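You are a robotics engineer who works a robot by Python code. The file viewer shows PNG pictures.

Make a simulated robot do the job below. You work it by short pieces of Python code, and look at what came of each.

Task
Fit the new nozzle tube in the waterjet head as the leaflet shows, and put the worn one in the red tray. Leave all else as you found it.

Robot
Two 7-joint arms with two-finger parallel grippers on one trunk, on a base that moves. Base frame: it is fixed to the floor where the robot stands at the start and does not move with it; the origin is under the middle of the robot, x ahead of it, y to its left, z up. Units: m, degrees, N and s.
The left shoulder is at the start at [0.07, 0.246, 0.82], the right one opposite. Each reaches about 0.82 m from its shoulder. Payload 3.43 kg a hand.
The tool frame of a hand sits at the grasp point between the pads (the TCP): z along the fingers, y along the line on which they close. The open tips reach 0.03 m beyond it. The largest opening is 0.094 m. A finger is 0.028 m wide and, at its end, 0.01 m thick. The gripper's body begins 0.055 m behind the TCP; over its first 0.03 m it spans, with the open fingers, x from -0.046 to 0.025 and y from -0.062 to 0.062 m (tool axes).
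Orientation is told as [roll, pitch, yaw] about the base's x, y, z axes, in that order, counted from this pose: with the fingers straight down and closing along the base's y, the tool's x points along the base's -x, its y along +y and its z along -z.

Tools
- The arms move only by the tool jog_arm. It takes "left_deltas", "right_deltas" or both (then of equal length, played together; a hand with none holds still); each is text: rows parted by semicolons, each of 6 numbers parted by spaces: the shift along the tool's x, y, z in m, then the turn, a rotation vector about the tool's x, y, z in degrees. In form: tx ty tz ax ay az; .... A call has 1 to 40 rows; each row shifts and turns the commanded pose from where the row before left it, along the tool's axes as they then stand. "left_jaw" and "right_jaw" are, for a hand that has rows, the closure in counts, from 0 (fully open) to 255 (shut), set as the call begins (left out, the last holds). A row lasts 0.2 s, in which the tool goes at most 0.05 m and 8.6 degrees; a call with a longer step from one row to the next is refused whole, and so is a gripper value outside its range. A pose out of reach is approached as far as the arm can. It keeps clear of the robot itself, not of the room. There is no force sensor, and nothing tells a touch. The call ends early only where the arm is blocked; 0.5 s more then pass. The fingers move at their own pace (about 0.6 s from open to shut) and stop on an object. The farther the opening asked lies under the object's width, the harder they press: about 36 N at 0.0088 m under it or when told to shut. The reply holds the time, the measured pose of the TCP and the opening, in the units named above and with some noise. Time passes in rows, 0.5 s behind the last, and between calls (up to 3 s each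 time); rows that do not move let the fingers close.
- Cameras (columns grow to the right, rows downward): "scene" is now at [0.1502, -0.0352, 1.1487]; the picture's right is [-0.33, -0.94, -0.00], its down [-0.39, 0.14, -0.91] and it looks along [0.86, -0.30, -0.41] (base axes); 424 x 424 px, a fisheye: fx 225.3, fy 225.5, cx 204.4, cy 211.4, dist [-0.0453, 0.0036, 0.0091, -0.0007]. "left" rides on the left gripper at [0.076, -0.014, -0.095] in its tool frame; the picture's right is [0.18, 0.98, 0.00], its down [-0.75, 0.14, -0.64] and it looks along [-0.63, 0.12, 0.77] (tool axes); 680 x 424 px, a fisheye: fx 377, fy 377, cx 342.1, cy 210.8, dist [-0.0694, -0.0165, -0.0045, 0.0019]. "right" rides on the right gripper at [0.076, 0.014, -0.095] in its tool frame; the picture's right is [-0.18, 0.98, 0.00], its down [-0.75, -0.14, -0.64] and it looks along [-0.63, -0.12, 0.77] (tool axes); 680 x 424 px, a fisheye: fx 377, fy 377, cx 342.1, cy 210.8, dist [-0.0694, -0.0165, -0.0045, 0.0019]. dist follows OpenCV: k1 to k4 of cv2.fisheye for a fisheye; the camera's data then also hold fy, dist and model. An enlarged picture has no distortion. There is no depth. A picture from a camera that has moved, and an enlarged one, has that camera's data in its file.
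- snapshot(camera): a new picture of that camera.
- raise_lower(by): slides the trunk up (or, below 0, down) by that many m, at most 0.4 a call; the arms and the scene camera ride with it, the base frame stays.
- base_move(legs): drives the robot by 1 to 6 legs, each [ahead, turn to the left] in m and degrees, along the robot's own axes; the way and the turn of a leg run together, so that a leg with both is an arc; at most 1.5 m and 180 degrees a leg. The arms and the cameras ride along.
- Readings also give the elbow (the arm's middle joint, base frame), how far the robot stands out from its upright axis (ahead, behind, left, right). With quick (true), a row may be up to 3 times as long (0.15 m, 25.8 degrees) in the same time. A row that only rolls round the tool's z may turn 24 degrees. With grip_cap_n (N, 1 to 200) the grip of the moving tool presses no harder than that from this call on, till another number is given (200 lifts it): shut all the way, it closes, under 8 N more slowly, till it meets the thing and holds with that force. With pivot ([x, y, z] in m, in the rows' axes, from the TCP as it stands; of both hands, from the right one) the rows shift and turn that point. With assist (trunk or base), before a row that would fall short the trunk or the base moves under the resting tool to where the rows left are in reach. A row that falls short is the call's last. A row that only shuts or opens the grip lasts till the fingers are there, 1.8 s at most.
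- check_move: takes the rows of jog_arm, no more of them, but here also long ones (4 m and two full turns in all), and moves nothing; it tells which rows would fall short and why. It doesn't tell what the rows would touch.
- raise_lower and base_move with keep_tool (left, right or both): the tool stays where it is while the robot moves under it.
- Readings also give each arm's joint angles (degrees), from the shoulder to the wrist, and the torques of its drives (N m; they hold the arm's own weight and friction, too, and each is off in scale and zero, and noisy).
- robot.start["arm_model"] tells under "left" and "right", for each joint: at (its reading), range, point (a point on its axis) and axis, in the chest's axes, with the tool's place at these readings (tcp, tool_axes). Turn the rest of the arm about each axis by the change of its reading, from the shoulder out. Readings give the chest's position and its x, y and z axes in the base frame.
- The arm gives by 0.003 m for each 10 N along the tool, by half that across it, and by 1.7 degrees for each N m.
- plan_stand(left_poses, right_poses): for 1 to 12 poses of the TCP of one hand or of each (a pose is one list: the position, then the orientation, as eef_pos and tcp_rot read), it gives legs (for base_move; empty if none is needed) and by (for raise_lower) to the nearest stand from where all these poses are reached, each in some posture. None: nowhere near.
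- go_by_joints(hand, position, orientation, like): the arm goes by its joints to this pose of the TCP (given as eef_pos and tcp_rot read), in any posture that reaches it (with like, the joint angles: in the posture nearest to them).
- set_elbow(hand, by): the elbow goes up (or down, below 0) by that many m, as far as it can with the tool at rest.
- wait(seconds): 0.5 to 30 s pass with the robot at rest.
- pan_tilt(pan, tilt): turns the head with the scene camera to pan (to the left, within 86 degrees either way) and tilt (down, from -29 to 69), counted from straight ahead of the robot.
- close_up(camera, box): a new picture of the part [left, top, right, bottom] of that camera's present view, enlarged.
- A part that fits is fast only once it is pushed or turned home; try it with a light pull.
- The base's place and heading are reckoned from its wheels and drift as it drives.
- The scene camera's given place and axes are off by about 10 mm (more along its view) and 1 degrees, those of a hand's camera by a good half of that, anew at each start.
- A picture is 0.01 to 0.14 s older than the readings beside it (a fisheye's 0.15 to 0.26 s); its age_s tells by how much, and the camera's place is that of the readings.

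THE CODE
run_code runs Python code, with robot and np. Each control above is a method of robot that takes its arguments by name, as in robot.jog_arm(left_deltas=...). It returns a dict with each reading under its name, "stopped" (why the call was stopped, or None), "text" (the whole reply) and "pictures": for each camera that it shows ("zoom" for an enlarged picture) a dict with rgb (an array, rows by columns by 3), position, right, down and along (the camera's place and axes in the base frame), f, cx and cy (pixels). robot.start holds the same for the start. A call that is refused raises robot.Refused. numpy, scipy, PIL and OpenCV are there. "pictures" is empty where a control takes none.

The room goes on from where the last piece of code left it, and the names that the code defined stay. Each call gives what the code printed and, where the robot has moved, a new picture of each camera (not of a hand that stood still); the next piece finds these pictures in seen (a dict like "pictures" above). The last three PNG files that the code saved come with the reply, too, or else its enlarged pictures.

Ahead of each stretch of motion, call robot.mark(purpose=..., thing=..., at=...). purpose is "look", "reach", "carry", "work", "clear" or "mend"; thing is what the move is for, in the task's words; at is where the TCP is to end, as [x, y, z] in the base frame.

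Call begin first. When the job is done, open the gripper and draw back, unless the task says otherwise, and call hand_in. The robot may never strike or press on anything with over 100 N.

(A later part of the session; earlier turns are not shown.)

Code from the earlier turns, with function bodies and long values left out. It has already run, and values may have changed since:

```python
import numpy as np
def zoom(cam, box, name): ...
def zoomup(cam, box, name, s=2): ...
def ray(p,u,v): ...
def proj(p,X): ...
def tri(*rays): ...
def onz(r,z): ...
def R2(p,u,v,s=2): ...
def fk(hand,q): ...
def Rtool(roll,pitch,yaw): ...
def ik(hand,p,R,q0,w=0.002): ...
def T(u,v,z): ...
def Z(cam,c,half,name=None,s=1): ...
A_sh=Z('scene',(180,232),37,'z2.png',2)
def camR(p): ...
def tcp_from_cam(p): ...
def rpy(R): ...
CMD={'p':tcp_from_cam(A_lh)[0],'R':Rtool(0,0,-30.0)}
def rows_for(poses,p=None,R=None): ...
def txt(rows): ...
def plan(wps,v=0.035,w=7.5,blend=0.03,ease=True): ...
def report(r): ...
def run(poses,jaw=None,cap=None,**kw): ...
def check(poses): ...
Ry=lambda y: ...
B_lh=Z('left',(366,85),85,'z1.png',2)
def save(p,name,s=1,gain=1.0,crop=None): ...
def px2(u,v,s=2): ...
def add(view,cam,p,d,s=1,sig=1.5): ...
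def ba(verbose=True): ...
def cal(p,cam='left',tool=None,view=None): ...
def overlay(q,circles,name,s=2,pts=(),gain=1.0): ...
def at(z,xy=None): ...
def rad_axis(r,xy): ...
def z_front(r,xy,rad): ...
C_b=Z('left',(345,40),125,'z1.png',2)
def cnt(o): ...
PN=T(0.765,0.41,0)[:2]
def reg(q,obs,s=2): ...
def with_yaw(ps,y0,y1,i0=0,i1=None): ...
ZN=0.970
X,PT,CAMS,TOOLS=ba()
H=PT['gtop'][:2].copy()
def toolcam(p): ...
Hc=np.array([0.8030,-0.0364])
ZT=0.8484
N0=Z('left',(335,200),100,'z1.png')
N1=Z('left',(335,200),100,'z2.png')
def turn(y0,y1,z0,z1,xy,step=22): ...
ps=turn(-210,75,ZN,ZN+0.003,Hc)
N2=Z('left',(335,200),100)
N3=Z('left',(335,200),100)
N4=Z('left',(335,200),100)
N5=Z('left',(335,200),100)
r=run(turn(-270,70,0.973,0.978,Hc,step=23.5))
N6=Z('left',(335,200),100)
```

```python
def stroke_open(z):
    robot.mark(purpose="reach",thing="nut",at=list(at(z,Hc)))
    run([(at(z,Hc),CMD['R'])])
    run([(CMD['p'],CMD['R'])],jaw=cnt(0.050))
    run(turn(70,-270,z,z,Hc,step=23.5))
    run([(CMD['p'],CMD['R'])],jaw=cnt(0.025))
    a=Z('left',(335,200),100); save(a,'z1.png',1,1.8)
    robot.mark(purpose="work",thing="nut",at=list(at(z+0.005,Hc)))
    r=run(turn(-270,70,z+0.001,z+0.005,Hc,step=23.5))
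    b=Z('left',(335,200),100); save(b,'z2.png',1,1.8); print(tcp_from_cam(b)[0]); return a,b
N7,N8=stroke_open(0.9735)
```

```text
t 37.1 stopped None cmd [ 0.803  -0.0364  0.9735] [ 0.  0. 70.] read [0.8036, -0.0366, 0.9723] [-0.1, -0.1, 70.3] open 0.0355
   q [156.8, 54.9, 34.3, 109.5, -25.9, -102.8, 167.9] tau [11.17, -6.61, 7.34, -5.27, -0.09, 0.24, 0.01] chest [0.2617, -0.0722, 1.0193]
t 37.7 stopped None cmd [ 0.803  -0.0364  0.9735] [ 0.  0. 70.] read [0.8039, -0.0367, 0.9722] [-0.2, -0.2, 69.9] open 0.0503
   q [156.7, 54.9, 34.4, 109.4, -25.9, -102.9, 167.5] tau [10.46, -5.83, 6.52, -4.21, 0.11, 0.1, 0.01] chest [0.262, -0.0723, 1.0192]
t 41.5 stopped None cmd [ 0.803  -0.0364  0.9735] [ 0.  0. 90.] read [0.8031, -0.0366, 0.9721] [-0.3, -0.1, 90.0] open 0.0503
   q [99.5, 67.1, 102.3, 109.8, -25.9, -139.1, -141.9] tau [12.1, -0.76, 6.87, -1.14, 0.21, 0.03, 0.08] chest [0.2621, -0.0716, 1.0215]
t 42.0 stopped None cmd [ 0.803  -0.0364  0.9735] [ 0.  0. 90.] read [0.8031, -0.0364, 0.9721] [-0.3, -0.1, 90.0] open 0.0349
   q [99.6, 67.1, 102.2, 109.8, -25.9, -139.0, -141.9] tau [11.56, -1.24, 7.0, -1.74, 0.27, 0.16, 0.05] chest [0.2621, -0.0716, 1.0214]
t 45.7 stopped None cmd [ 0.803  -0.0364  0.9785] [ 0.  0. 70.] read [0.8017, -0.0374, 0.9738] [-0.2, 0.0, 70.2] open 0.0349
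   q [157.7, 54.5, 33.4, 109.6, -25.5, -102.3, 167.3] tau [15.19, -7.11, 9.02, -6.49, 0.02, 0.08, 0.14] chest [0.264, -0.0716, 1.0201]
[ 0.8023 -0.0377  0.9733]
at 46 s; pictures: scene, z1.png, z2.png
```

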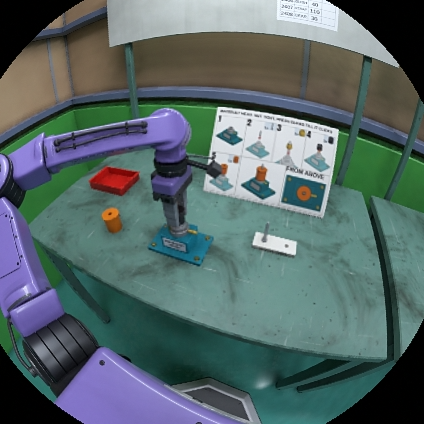

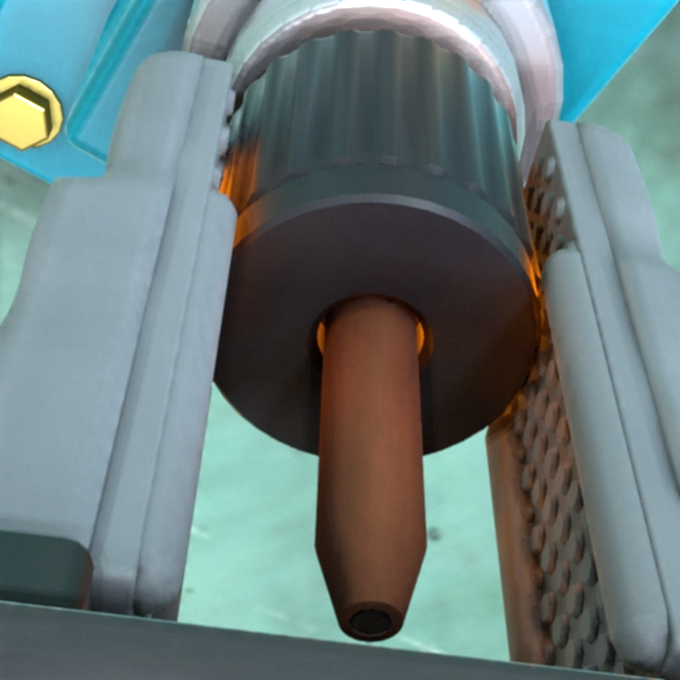

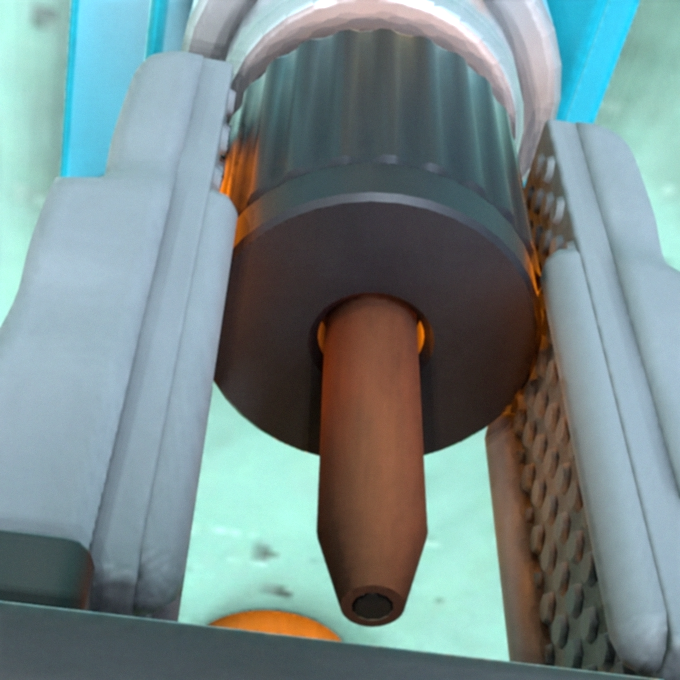

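```python
N9,N10=stroke_open(0.975)
N10s=Z('scene',(180,215),36,'z3.png',2)
```

```text
t 46.3 stopped None cmd [ 0.803  -0.0364  0.975 ] [ 0.  0. 70.] read [0.8017, -0.0374, 0.9738] [-0.2, 0.0, 70.2] open 0.0349
   q [157.5, 54.4, 33.3, 109.4, -25.5, -102.1, 167.0] tau [12.0, -6.75, 7.63, -6.05, 0.12, 0.11, 0.0] chest [0.2614, -0.0707, 1.0189]
t 46.8 stopped None cmd [ 0.803  -0.0364  0.975 ] [ 0.  0. 70.] read [0.8042, -0.0354, 0.975] [-0.2, 0.0, 70.2] open 0.0496
   q [157.6, 54.3, 33.3, 109.3, -25.4, -102.3, 167.0] tau [10.53, -6.27, 6.62, -4.33, 0.13, 0.09, 0.04] chest [0.2614, -0.0709, 1.0188]
t 50.5 stopped None cmd [ 0.803  -0.0364  0.975 ] [ 0.  0. 90.] read [0.8019, -0.0371, 0.9738] [0.1, -0.3, 89.8] open 0.0496
   q [102.9, 66.9, 99.3, 109.2, -24.7, -138.8, -142.5] tau [11.45, -0.84, 7.2, -1.19, 0.17, 0.07, 0.06] chest [0.2615, -0.0712, 1.0186]
t 51.0 stopped None cmd [ 0.803  -0.0364  0.975 ] [ 0.  0. 90.] read [0.8023, -0.037, 0.9737] [0.1, -0.3, 89.8] open 0.035
   q [102.9, 66.9, 99.3, 109.2, -24.8, -138.8, -142.5] tau [11.22, -1.57, 7.11, -1.72, 0.22, 0.07, 0.03] chest [0.2617, -0.0711, 1.0186]
t 54.8 stopped None cmd [ 0.803  -0.0364  0.98  ] [ 0.  0. 70.] read [0.802, -0.0361, 0.9754] [0.1, 0.0, 70.2] open 0.035
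   q [158.4, 53.6, 32.5, 109.2, -24.7, -102.0, 166.5] tau [15.38, -7.02, 8.87, -7.57, -0.49, 0.01, 0.18] chest [0.2627, -0.073, 1.019]
[ 0.8033 -0.0375  0.9753]
at 55 s; pictures: scene, z1.png, z2.png, z3.png
```

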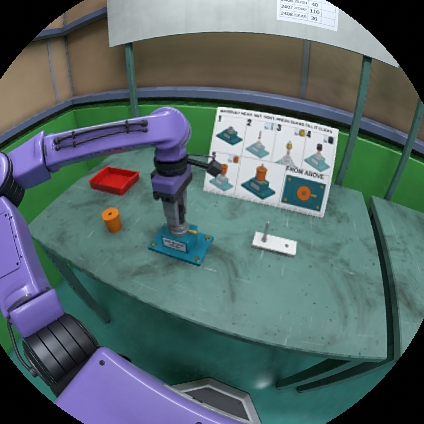

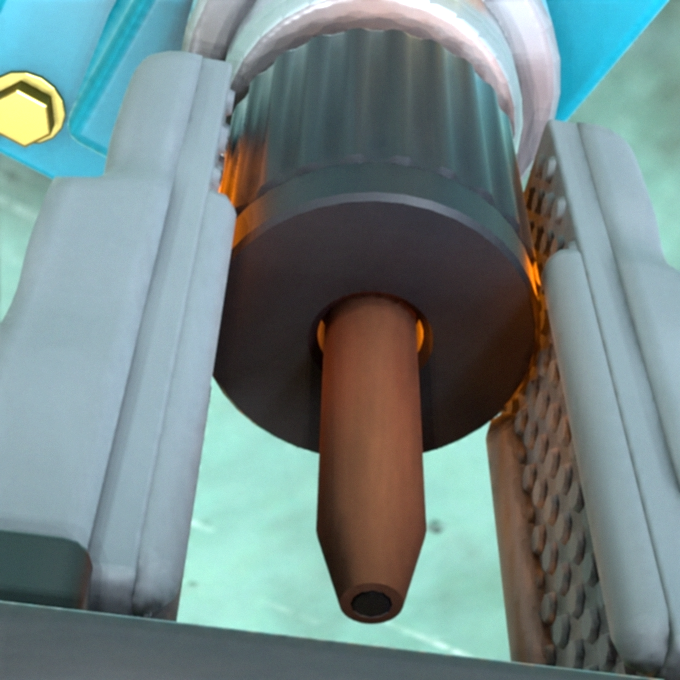

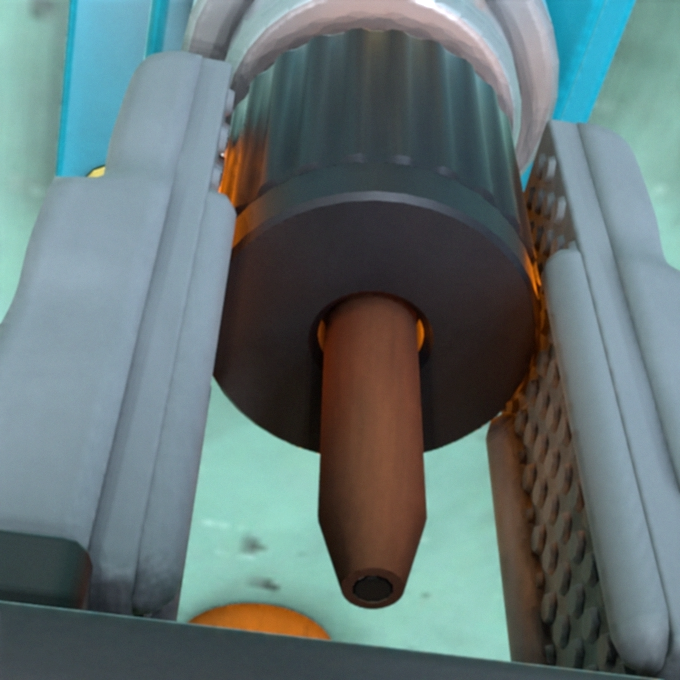

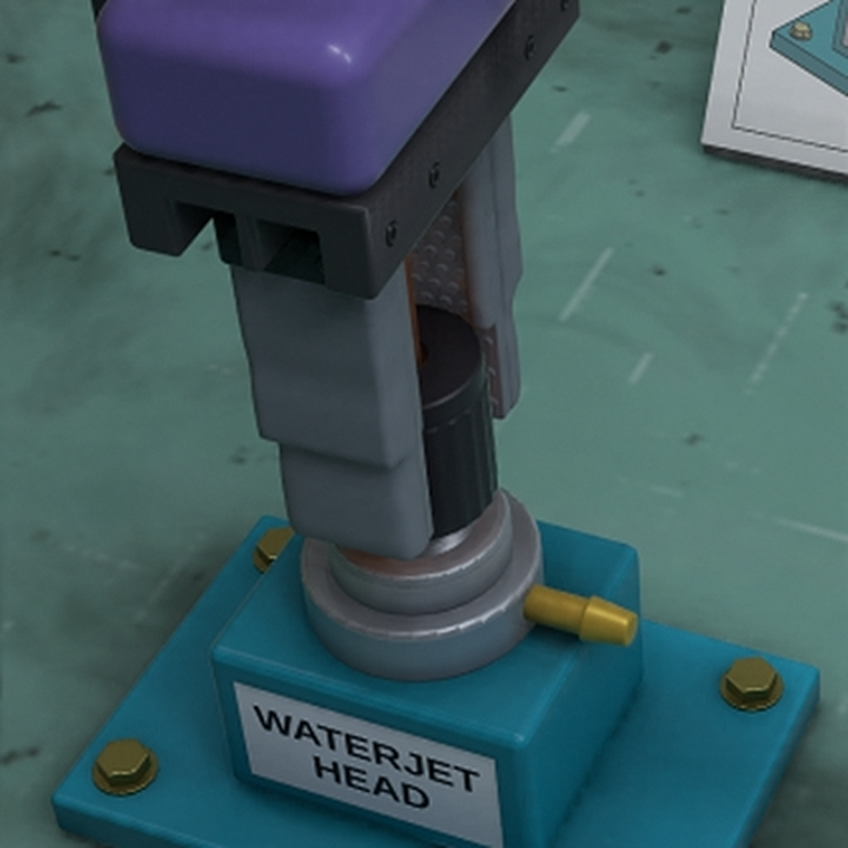

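```python
N11,N12=stroke_open(0.9765)
N12s=Z('scene',(180,215),36,'z3.png',2)
```

```text
t 55.4 stopped None cmd [ 0.803  -0.0364  0.9765] [ 0.  0. 70.] read [0.802, -0.036, 0.9754] [0.1, 0.0, 70.3] open 0.035
   q [158.3, 53.5, 32.4, 109.2, -24.8, -101.8, 166.5] tau [11.97, -6.34, 7.34, -6.14, -0.08, 0.03, -0.03] chest [0.2625, -0.0713, 1.0193]
t 56.1 stopped None cmd [ 0.803  -0.0364  0.9765] [ 0.  0. 70.] read [0.8017, -0.0362, 0.9755] [-0.1, 0.0, 70.0] open 0.0499
   q [158.4, 53.6, 32.5, 109.3, -24.9, -101.8, 166.3] tau [11.09, -5.62, 6.22, -4.26, 0.04, 0.16, 0.11] chest [0.2626, -0.0714, 1.0192]
t 59.7 stopped None cmd [ 0.803  -0.0364  0.9765] [ 0.  0. 90.] read [0.8022, -0.0357, 0.9758] [-0.1, 0.1, 89.7] open 0.0499
   q [103.3, 67.1, 98.9, 109.3, -25.0, -138.3, -143.1] tau [11.4, -1.91, 7.09, -1.77, 0.22, 0.01, 0.03] chest [0.2626, -0.0713, 1.0196]
t 60.2 stopped None cmd [ 0.803  -0.0364  0.9765] [ 0.  0. 90.] read [0.802, -0.0359, 0.9757] [0.0, 0.1, 90.2] open 0.0352
   q [103.4, 67.1, 98.8, 109.2, -25.0, -138.2, -142.8] tau [11.91, -1.85, 7.3, -1.65, 0.04, -0.12, 0.0] chest [0.2623, -0.0714, 1.0196]
t 64.0 stopped None cmd [ 0.803  -0.0364  0.9815] [ 0.  0. 70.] read [0.8028, -0.0366, 0.981] [0.1, 0.1, 69.9] open 0.0352
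   q [159.6, 52.5, 31.3, 108.6, -23.4, -101.8, 165.4] tau [11.35, -5.85, 6.67, -4.59, 0.17, 0.0, 0.1] chest [0.2627, -0.0714, 1.0193]
[ 0.8035 -0.0364  0.9812]
at 64 s; pictures: scene, left, z1.png, z2.png, z3.png
```

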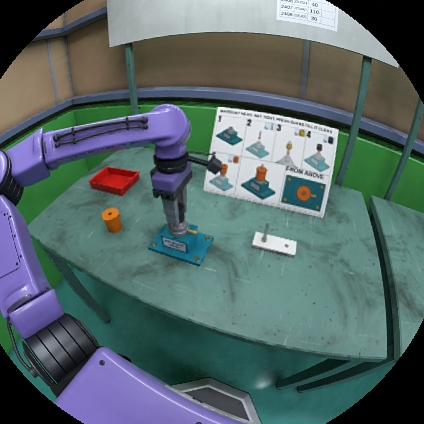

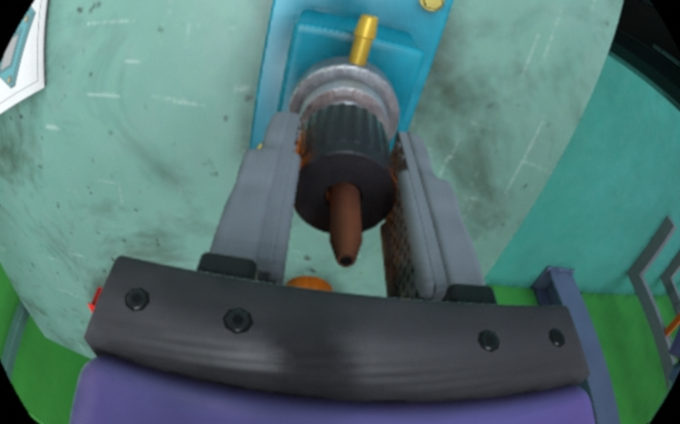

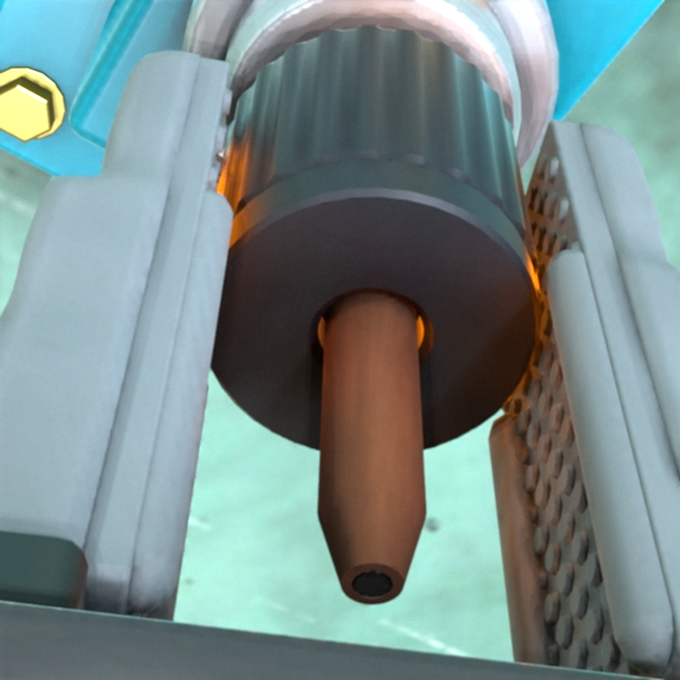

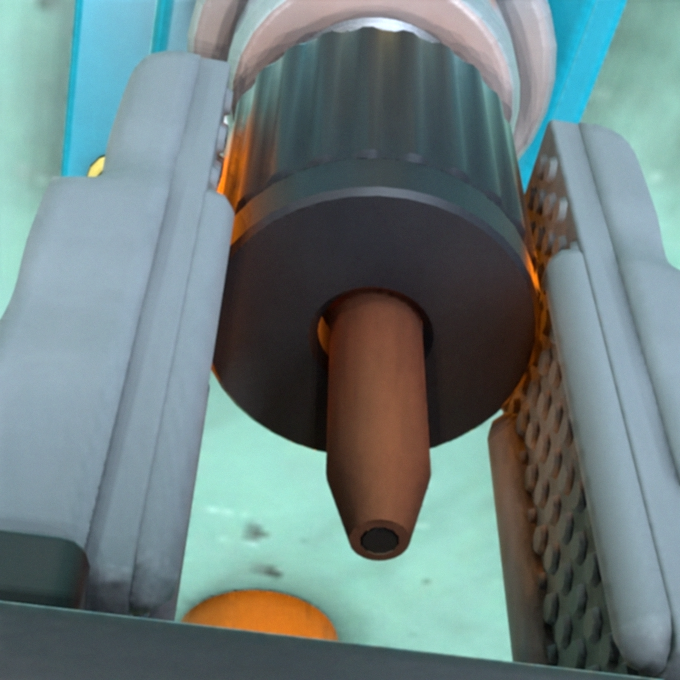

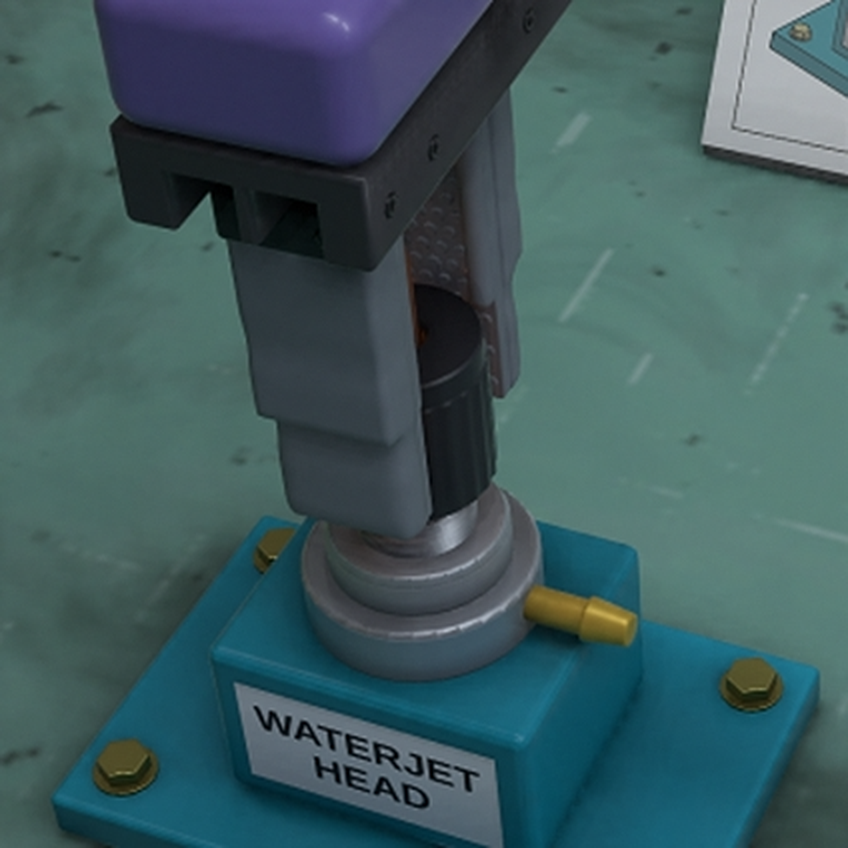

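```python
Hn=np.array([0.8024,-0.0363])
ZNP=ZT+0.0378
robot.mark(purpose="carry",thing="nut",at=list(at(ZNP,PN)))
r=run([(at(z,Hn),Ry(70)) for z in (0.988,1.003,1.025,1.047,1.062,1.068)])
L1=Z('left',(335,130),110,'z1.png')
L1s=Z('scene',(180,205),36,'z2.png',2)
```

```text
t 65.6 stopped None cmd [ 0.8024 -0.0363  1.068 ] [ 0.  0. 70.] read [0.8018, -0.0363, 1.0691] [0.0, 0.0, 69.9] open 0.0352
   q [164.9, 46.1, 33.3, 98.8, -8.5, -114.5, 166.8] tau [11.24, -6.33, 5.69, -5.87, 0.21, -0.01, 0.1] chest [0.2626, -0.0715, 1.0195]
at 66 s; pictures: scene, left, z1.png, z2.png
```

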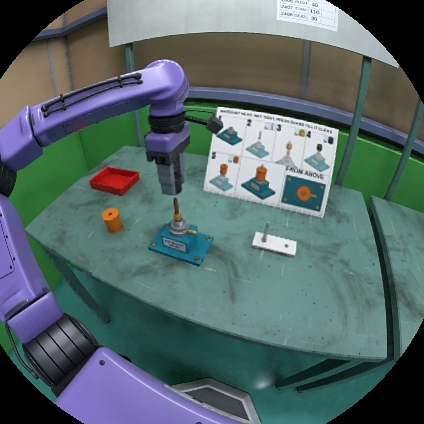

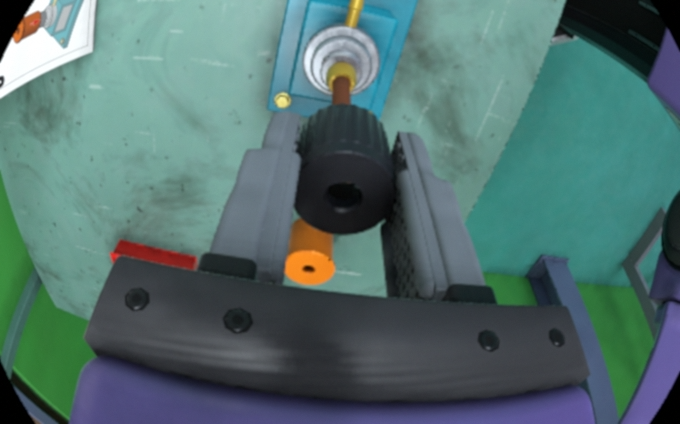

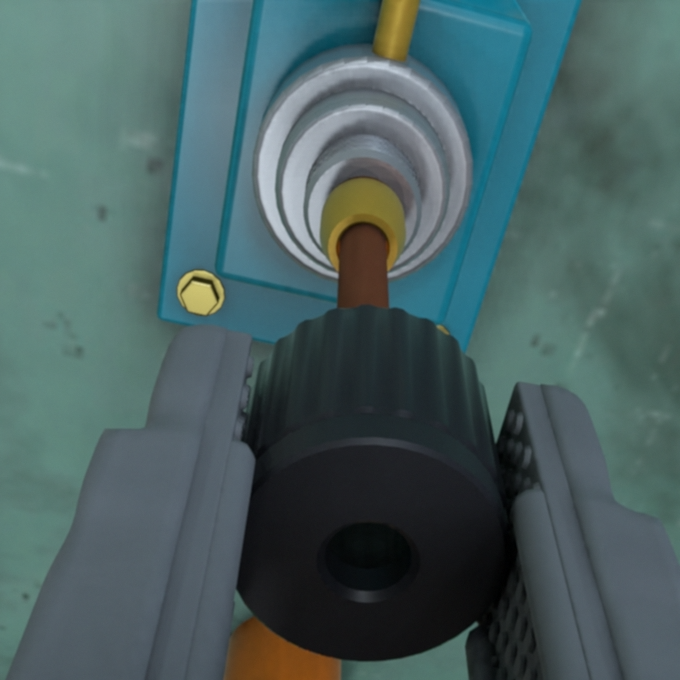

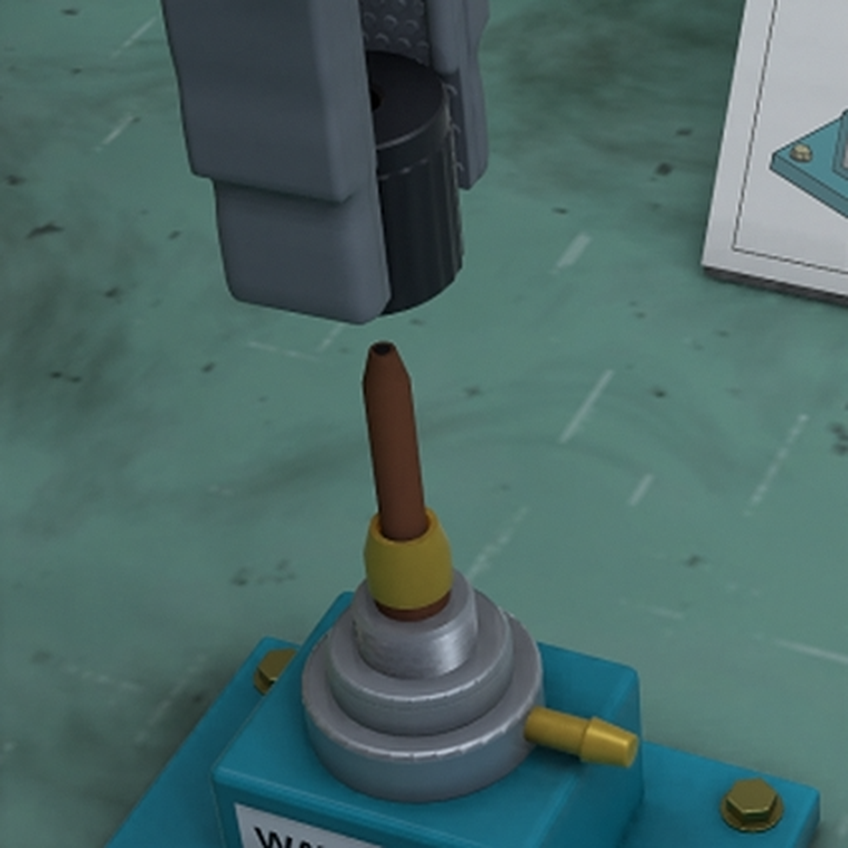

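```python
ps=plan([(at(1.065,Hn+(PN-Hn)*0.45),Ry(70)),(at(0.98,PN),Ry(70)),(at(ZNP+0.004,PN),Ry(70))],v=0.025,blend=0.025)
ps=with_yaw(ps,70,-30,0,len(ps)-2)+[(at(ZNP+0.001,PN),Ry(-30)),(at(ZNP-0.0003,PN),Ry(-30))]
for p,R in ps: print(p,rpy(R).round(0)[2],np.linalg.norm(p[:2]-H).round(3))
qE=reg(cal(L1s,'scene'),[(PT['tip'],(383,348)),(PT['bBR'],(753,797))])
for uv in [(364,560),(453,555),(372,522),(437,517),(352,620),(476,610),(403,525)]: print(uv,rad_axis(R2(qE,*uv),H))
print('collet bottom',z_front(R2(qE,411,609),H,0.009),'collar bottom',z_front(R2(qE,413,621),H,0.008),'spigot top',z_front(R2(qE,417,637),H,0.013),'collet top',z_front(R2(qE,406,547),H,0.007),'spigot bottom',z_front(R2(qE,420,677),H,0.013))
```

```text
max yaw step 11.11111111111111
[ 0.8082 -0.0255  1.0674] 64.0 0.013
[ 0.8198 -0.004   1.0661] 53.0 0.037
[0.8302 0.0152 1.0595] 42.0 0.059
[0.8386 0.0307 1.0444] 31.0 0.077
[0.8461 0.0446 1.0256] 20.0 0.092
[0.8536 0.0585 1.0069] 9.0 0.108
[0.8605 0.0713 0.9877] -2.0 0.123
[0.864  0.0778 0.9659] -13.0 0.13
[0.8644 0.0785 0.9417] -24.0 0.131
[0.8644 0.0785 0.9172] -30.0 0.131
[0.8644 0.0785 0.8988] -30.0 0.131
[0.8644 0.0785 0.8902] -30.0 0.131
[0.8644 0.0785 0.8872] -30.0 0.131
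[0.8644 0.0785 0.8859] -30.0 0.131
reg [ 2.2263 -1.7017]
(364, 560) (np.float64(0.009100460259845063), np.float64(0.9516557865735948))
(453, 555) (np.float64(0.009288454926372891), np.float64(0.9499962629320148))
(372, 522) (np.float64(0.006432207509376078), np.float64(0.9616059573755774))
(437, 517) (np.float64(0.006862191987312238), np.float64(0.9608254602589574))
(352, 620) (np.float64(0.013310979031515135), np.float64(0.9355064811960659))
(476, 610) (np.float64(0.012888035114005762), np.float64(0.933836841291433))
(403, 525) (np.float64(0.00023996382430505568), np.float64(0.9596911413184115))
collet bottom 0.9443444377084703 collar bottom 0.9399876947667443 spigot top 0.9400176228922053 collet top 0.9597341313148305 spigot bottom 0.9284671639663035
at 66 s; pictures: none, as the robot has not moved
```

```python
ps=plan([(at(1.065,Hn+(PN-Hn)*0.45),Ry(70)),(at(0.98,PN),Ry(70)),(at(ZNP+0.004,PN),Ry(70))],v=0.021,blend=0.025)
ps=with_yaw(ps,70,-30,0,len(ps)-1)+[(at(ZNP+0.001,PN),Ry(-30)),(at(ZNP-0.0003,PN),Ry(-30))]
r=run(ps)
NP_l=Z('left',(335,170),110); save(NP_l,'z1.png',1,1.4)
u,v=proj(cal(robot.snapshot(camera='scene')['pictures']['scene'],'scene'),at(0.87,PN))
NP_s=Z('scene',(u,v),36,'z2.png',2)
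```

```text
max yaw step 8.333333333333334
t 69.1 stopped None cmd [0.8644 0.0785 0.8859] [  0.   0. -30.] read [0.8654, 0.0786, 0.8882] [0.2, -0.1, -30.1] open 0.0352
   q [139.8, 81.6, 45.9, 106.4, -44.8, -114.1, 59.9] tau [8.36, -7.69, 6.45, -0.84, 0.33, 0.18, 0.04] chest [0.2623, -0.0712, 1.0195]
at 69 s; pictures: scene, left, z1.png, z2.png
```

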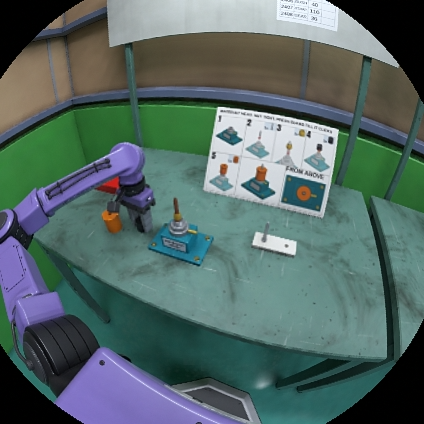

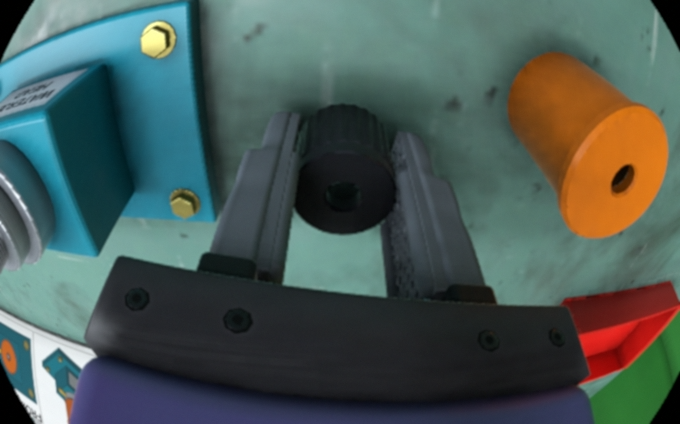

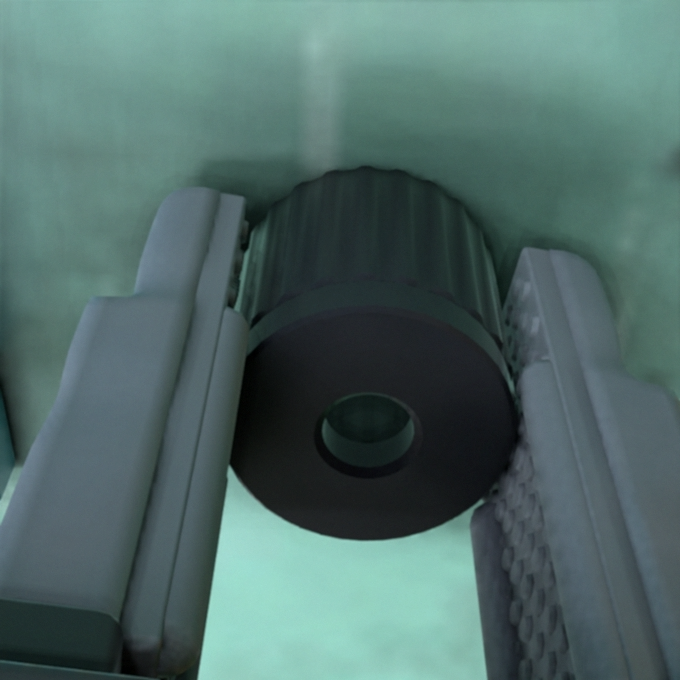

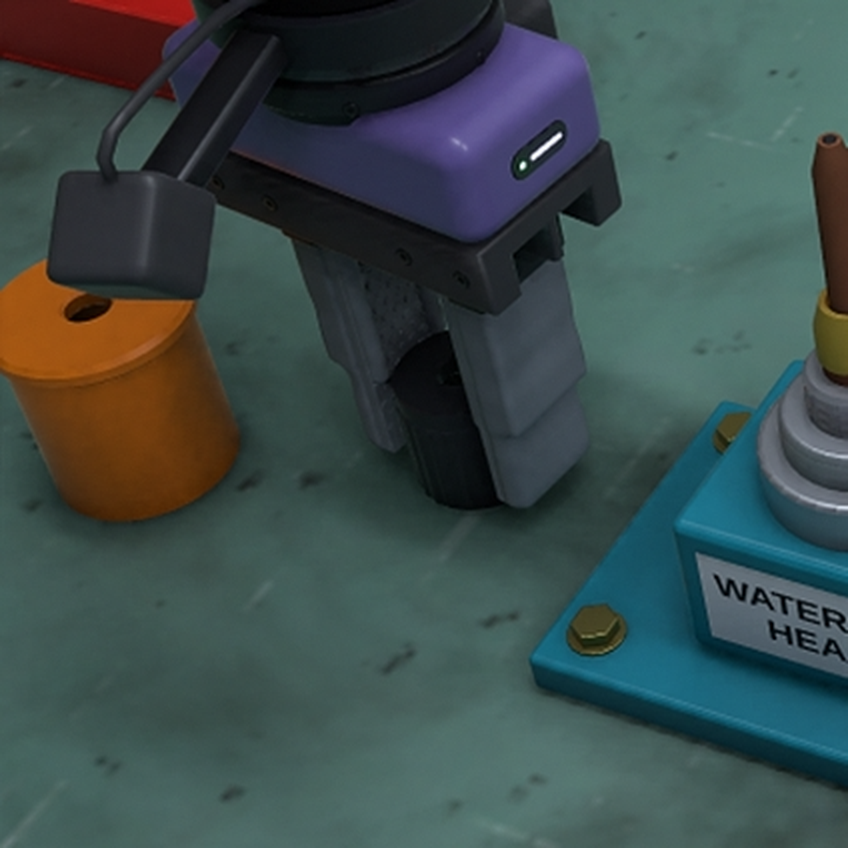

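```python
robot.mark(purpose="clear",thing="nut",at=list(at(0.94,PN)))
r=run([(at(ZNP+0.0005,PN),CMD['R'])],jaw=cnt(0.052))
NP_rel=Z('left',(335,170),110); print(tcp_from_cam(NP_rel)[0])
ZC=0.9755; Hk=np.array([0.8027,-0.0370])
ps=plan([(at(0.99,PN),Ry(-30)),(at(1.055,Hk+(PN-Hk)*0.5),Ry(-30)),(at(1.055,Hk),Ry(-30)),(at(ZC,Hk),Ry(-30))],v=0.033,blend=0.025)
for p,R in ps: print(p,np.linalg.norm(p[:2]-H).round(3))
robot.mark(purpose="reach",thing="collet",at=list(at(ZC,Hk)))
r=run(ps)
K_l=Z('left',(340,170),110,'z1.png',2)
K_b=Z('left',(345,40),125,'z3.png',1)
K_s=Z('scene',(180,215),36,'z2.png',2)
```

```text
t 69.6 stopped None cmd [0.8644 0.0785 0.8867] [  0.   0. -30.] read [0.8648, 0.0781, 0.8864] [0.2, -0.1, -30.2] open 0.0523
   q [139.7, 81.7, 45.8, 106.4, -45.0, -114.0, 59.8] tau [9.96, -8.19, 7.86, -0.83, 0.12, 0.11, 0.1] chest [0.2626, -0.0713, 1.0193]
[0.8642 0.0781 0.8868]
[0.8644 0.0785 0.9028] 0.131
[0.8644 0.0785 0.9349] 0.131
[0.8644 0.0785 0.967 ] 0.131
[0.8605 0.0712 0.9957] 0.123
[0.8506 0.0527 1.0191] 0.102
[0.8398 0.0325 1.0414] 0.079
[0.8271 0.0087 1.054 ] 0.052
[ 0.8123 -0.0191  1.0548] 0.02
[ 0.8035 -0.0355  1.0413] 0.002
[ 0.8027 -0.037   1.0108] 0.0
[ 0.8027 -0.037   0.9867] 0.0
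[ 0.8027 -0.037   0.9755] 0.0
t 72.4 stopped None cmd [ 0.8027 -0.037   0.9755] [  0.   0. -30.] read [0.8019, -0.0382, 0.9754] [0.2, 0.0, -30.1] open 0.0523
   q [141.9, 62.7, 53.9, 109.4, -27.8, -115.3, 78.4] tau [10.78, -5.41, 6.96, -3.06, 0.1, 0.15, 0.05] chest [0.2619, -0.0724, 1.0195]
at 72 s; pictures: scene, left, z1.png, z3.png, z2.png
```

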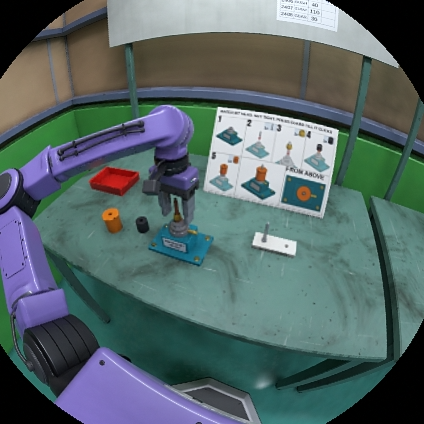

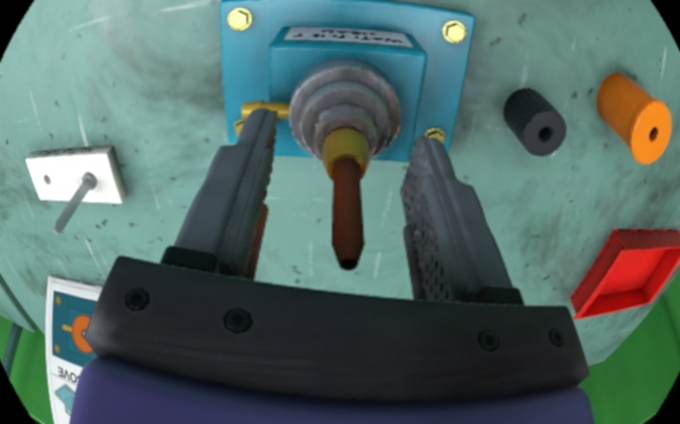

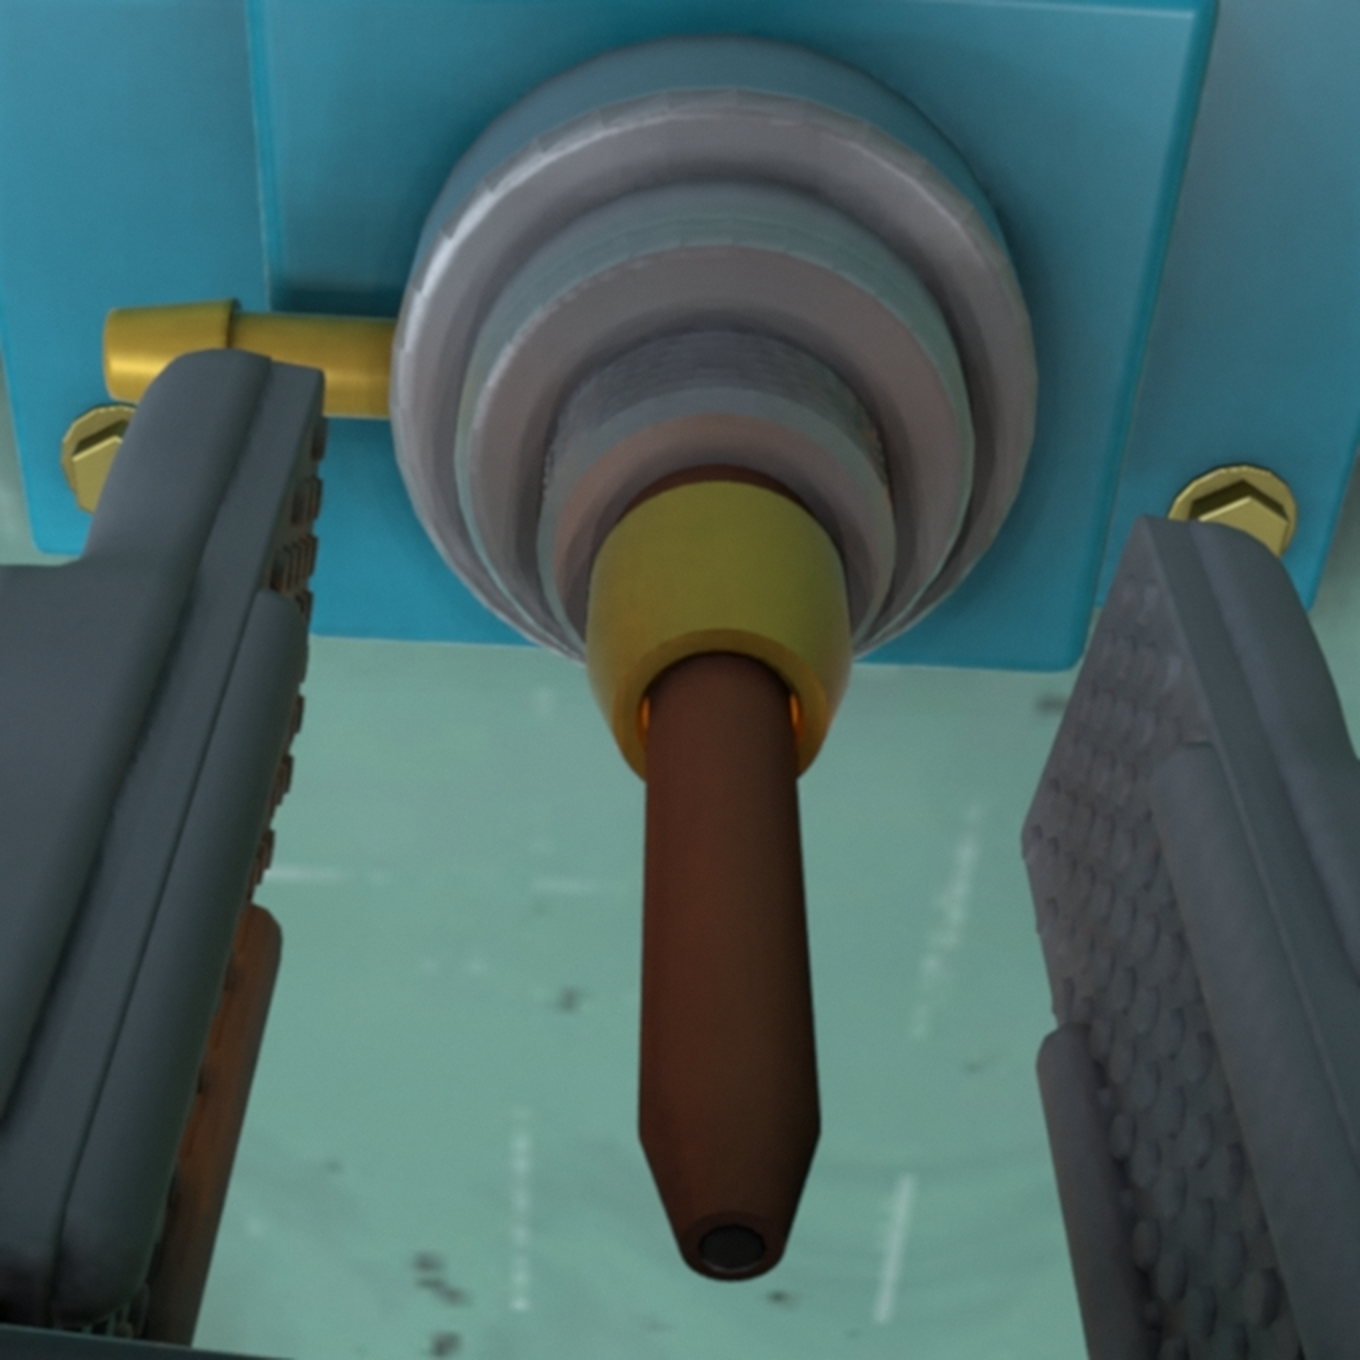

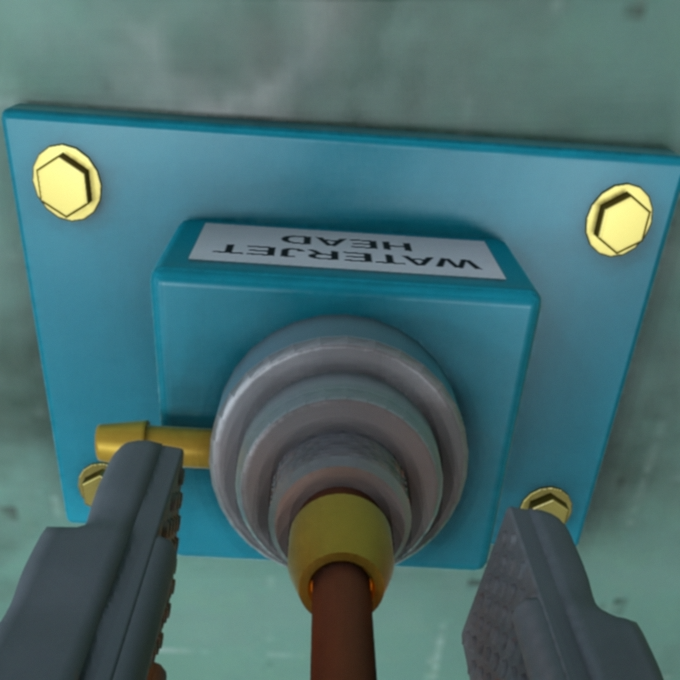

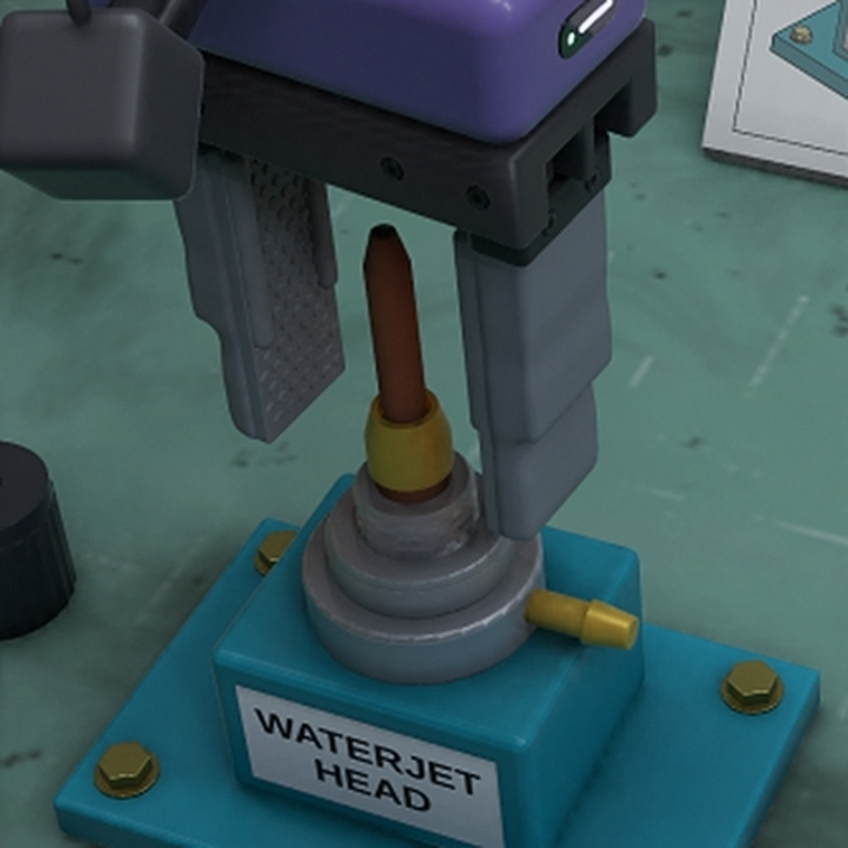

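```python
add('C','left',C_b,{'lBR':(398,434),'lBL':(953,473),'lTR':(365,504),'lTL':(990,545)},2)
add('B','left',B_lh,{'lBR':(426,181),'lBL':(935,217),'lTR':(421,231),'lTL':(968,268)},2)
add('S','scene',A_sh,{'lBR':(499,641),'lBL':(252,565),'lTR':(493,554),'lTL':(240,480)},2,1)
add('K','left',K_b,{'lBR':(205,223),'lBL':(485,241),'lTR':(188,259),'lTL':(505,279),'bFR':(63,186),'bFL':(623,224)},1,1)
add('K','left',K_l,{'tip':(732,1248)},2,2)
X,PT,CAMS,TOOLS=ba(False); print(X[:6]*1000)
for k in ('tip','gtop','bFR','bFL','lBR','lBL','lTR','lTL','ntip'): print(k,PT[k])
H=(PT['gtop'][:2]+PT['tip'][:2])/2
P,R=TOOLS['K']; print('tool',P,rpy(R),'axis in tool',R.T@(at(0.95)-P))
q=cal(K_l,view='K')
overlay(q,[(at(0.9597),0.0070),(at(0.944),0.009),(at(0.9398),0.0118),(at(0.9284),0.0130),(at(0.9284),0.0188),(at(1.005),0.0027)],'z1.png',2,gain=1.3)
```

```text
[-0.7676 -0.6951 -0.0638 -5.9354  2.3623 -2.9968]
tip [ 0.8026 -0.0371  1.0047]
gtop [ 0.8026 -0.0371  0.9743]
bFR [ 0.7443 -0.0803  0.8635]
bFL [0.7925 0.0346 0.8635]
lBR [ 0.7607 -0.0535  0.8664]
lBL [0.7847 0.0044 0.867 ]
lTR [ 0.761  -0.0536  0.8953]
lTL [0.785  0.004  0.8956]
ntip [ 0.7959 -0.2606  0.9274]
tool [ 0.8023 -0.0383  0.9772] [  0.185    0.0176 -30.1268] axis in tool [0.0003 0.0011 0.0272]
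at 72 s; pictures: z1.png
```

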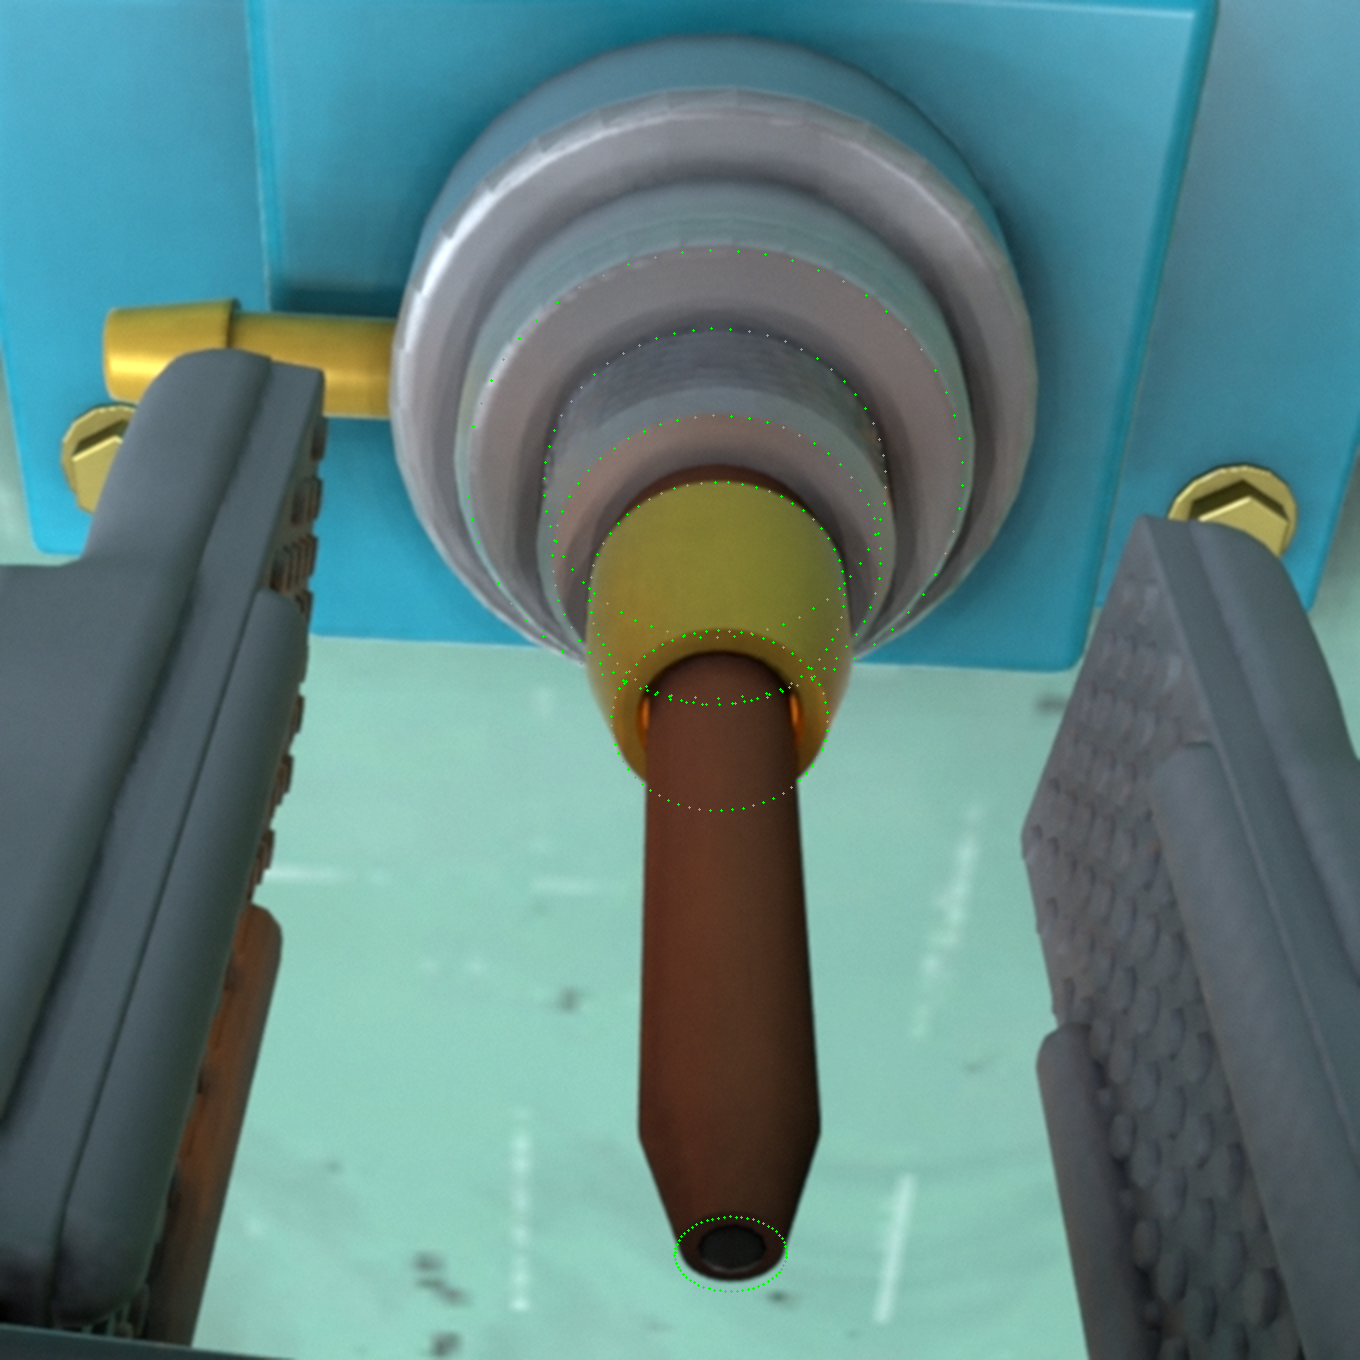

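```python
Hk=np.array([0.8029,-0.0363]); ZC=0.9740
r=run([(at(ZC,Hk),Ry(-30))]*6,jaw=cnt(0.006),cap=15)
K2=Z('left',(340,170),110,'z1.png',1)
K2b=Z('left',(345,40),125)
K2s=Z('scene',(180,215),36,'z2.png',2)
print(tcp_from_cam(K2)[0])
```

```text
t 74.2 stopped None cmd [ 0.8029 -0.0363  0.974 ] [  0.   0. -30.] read [0.8014, -0.0375, 0.9742] [0.2, -0.1, -30.1] open 0.02
   q [141.8, 63.1, 53.7, 109.6, -28.1, -115.2, 78.2] tau [10.63, -5.93, 6.95, -3.32, 0.09, 0.07, 0.05] chest [0.2618, -0.0723, 1.0195]
[ 0.8014 -0.0372  0.9746]
at 74 s; pictures: scene, left, z1.png, z2.png
```

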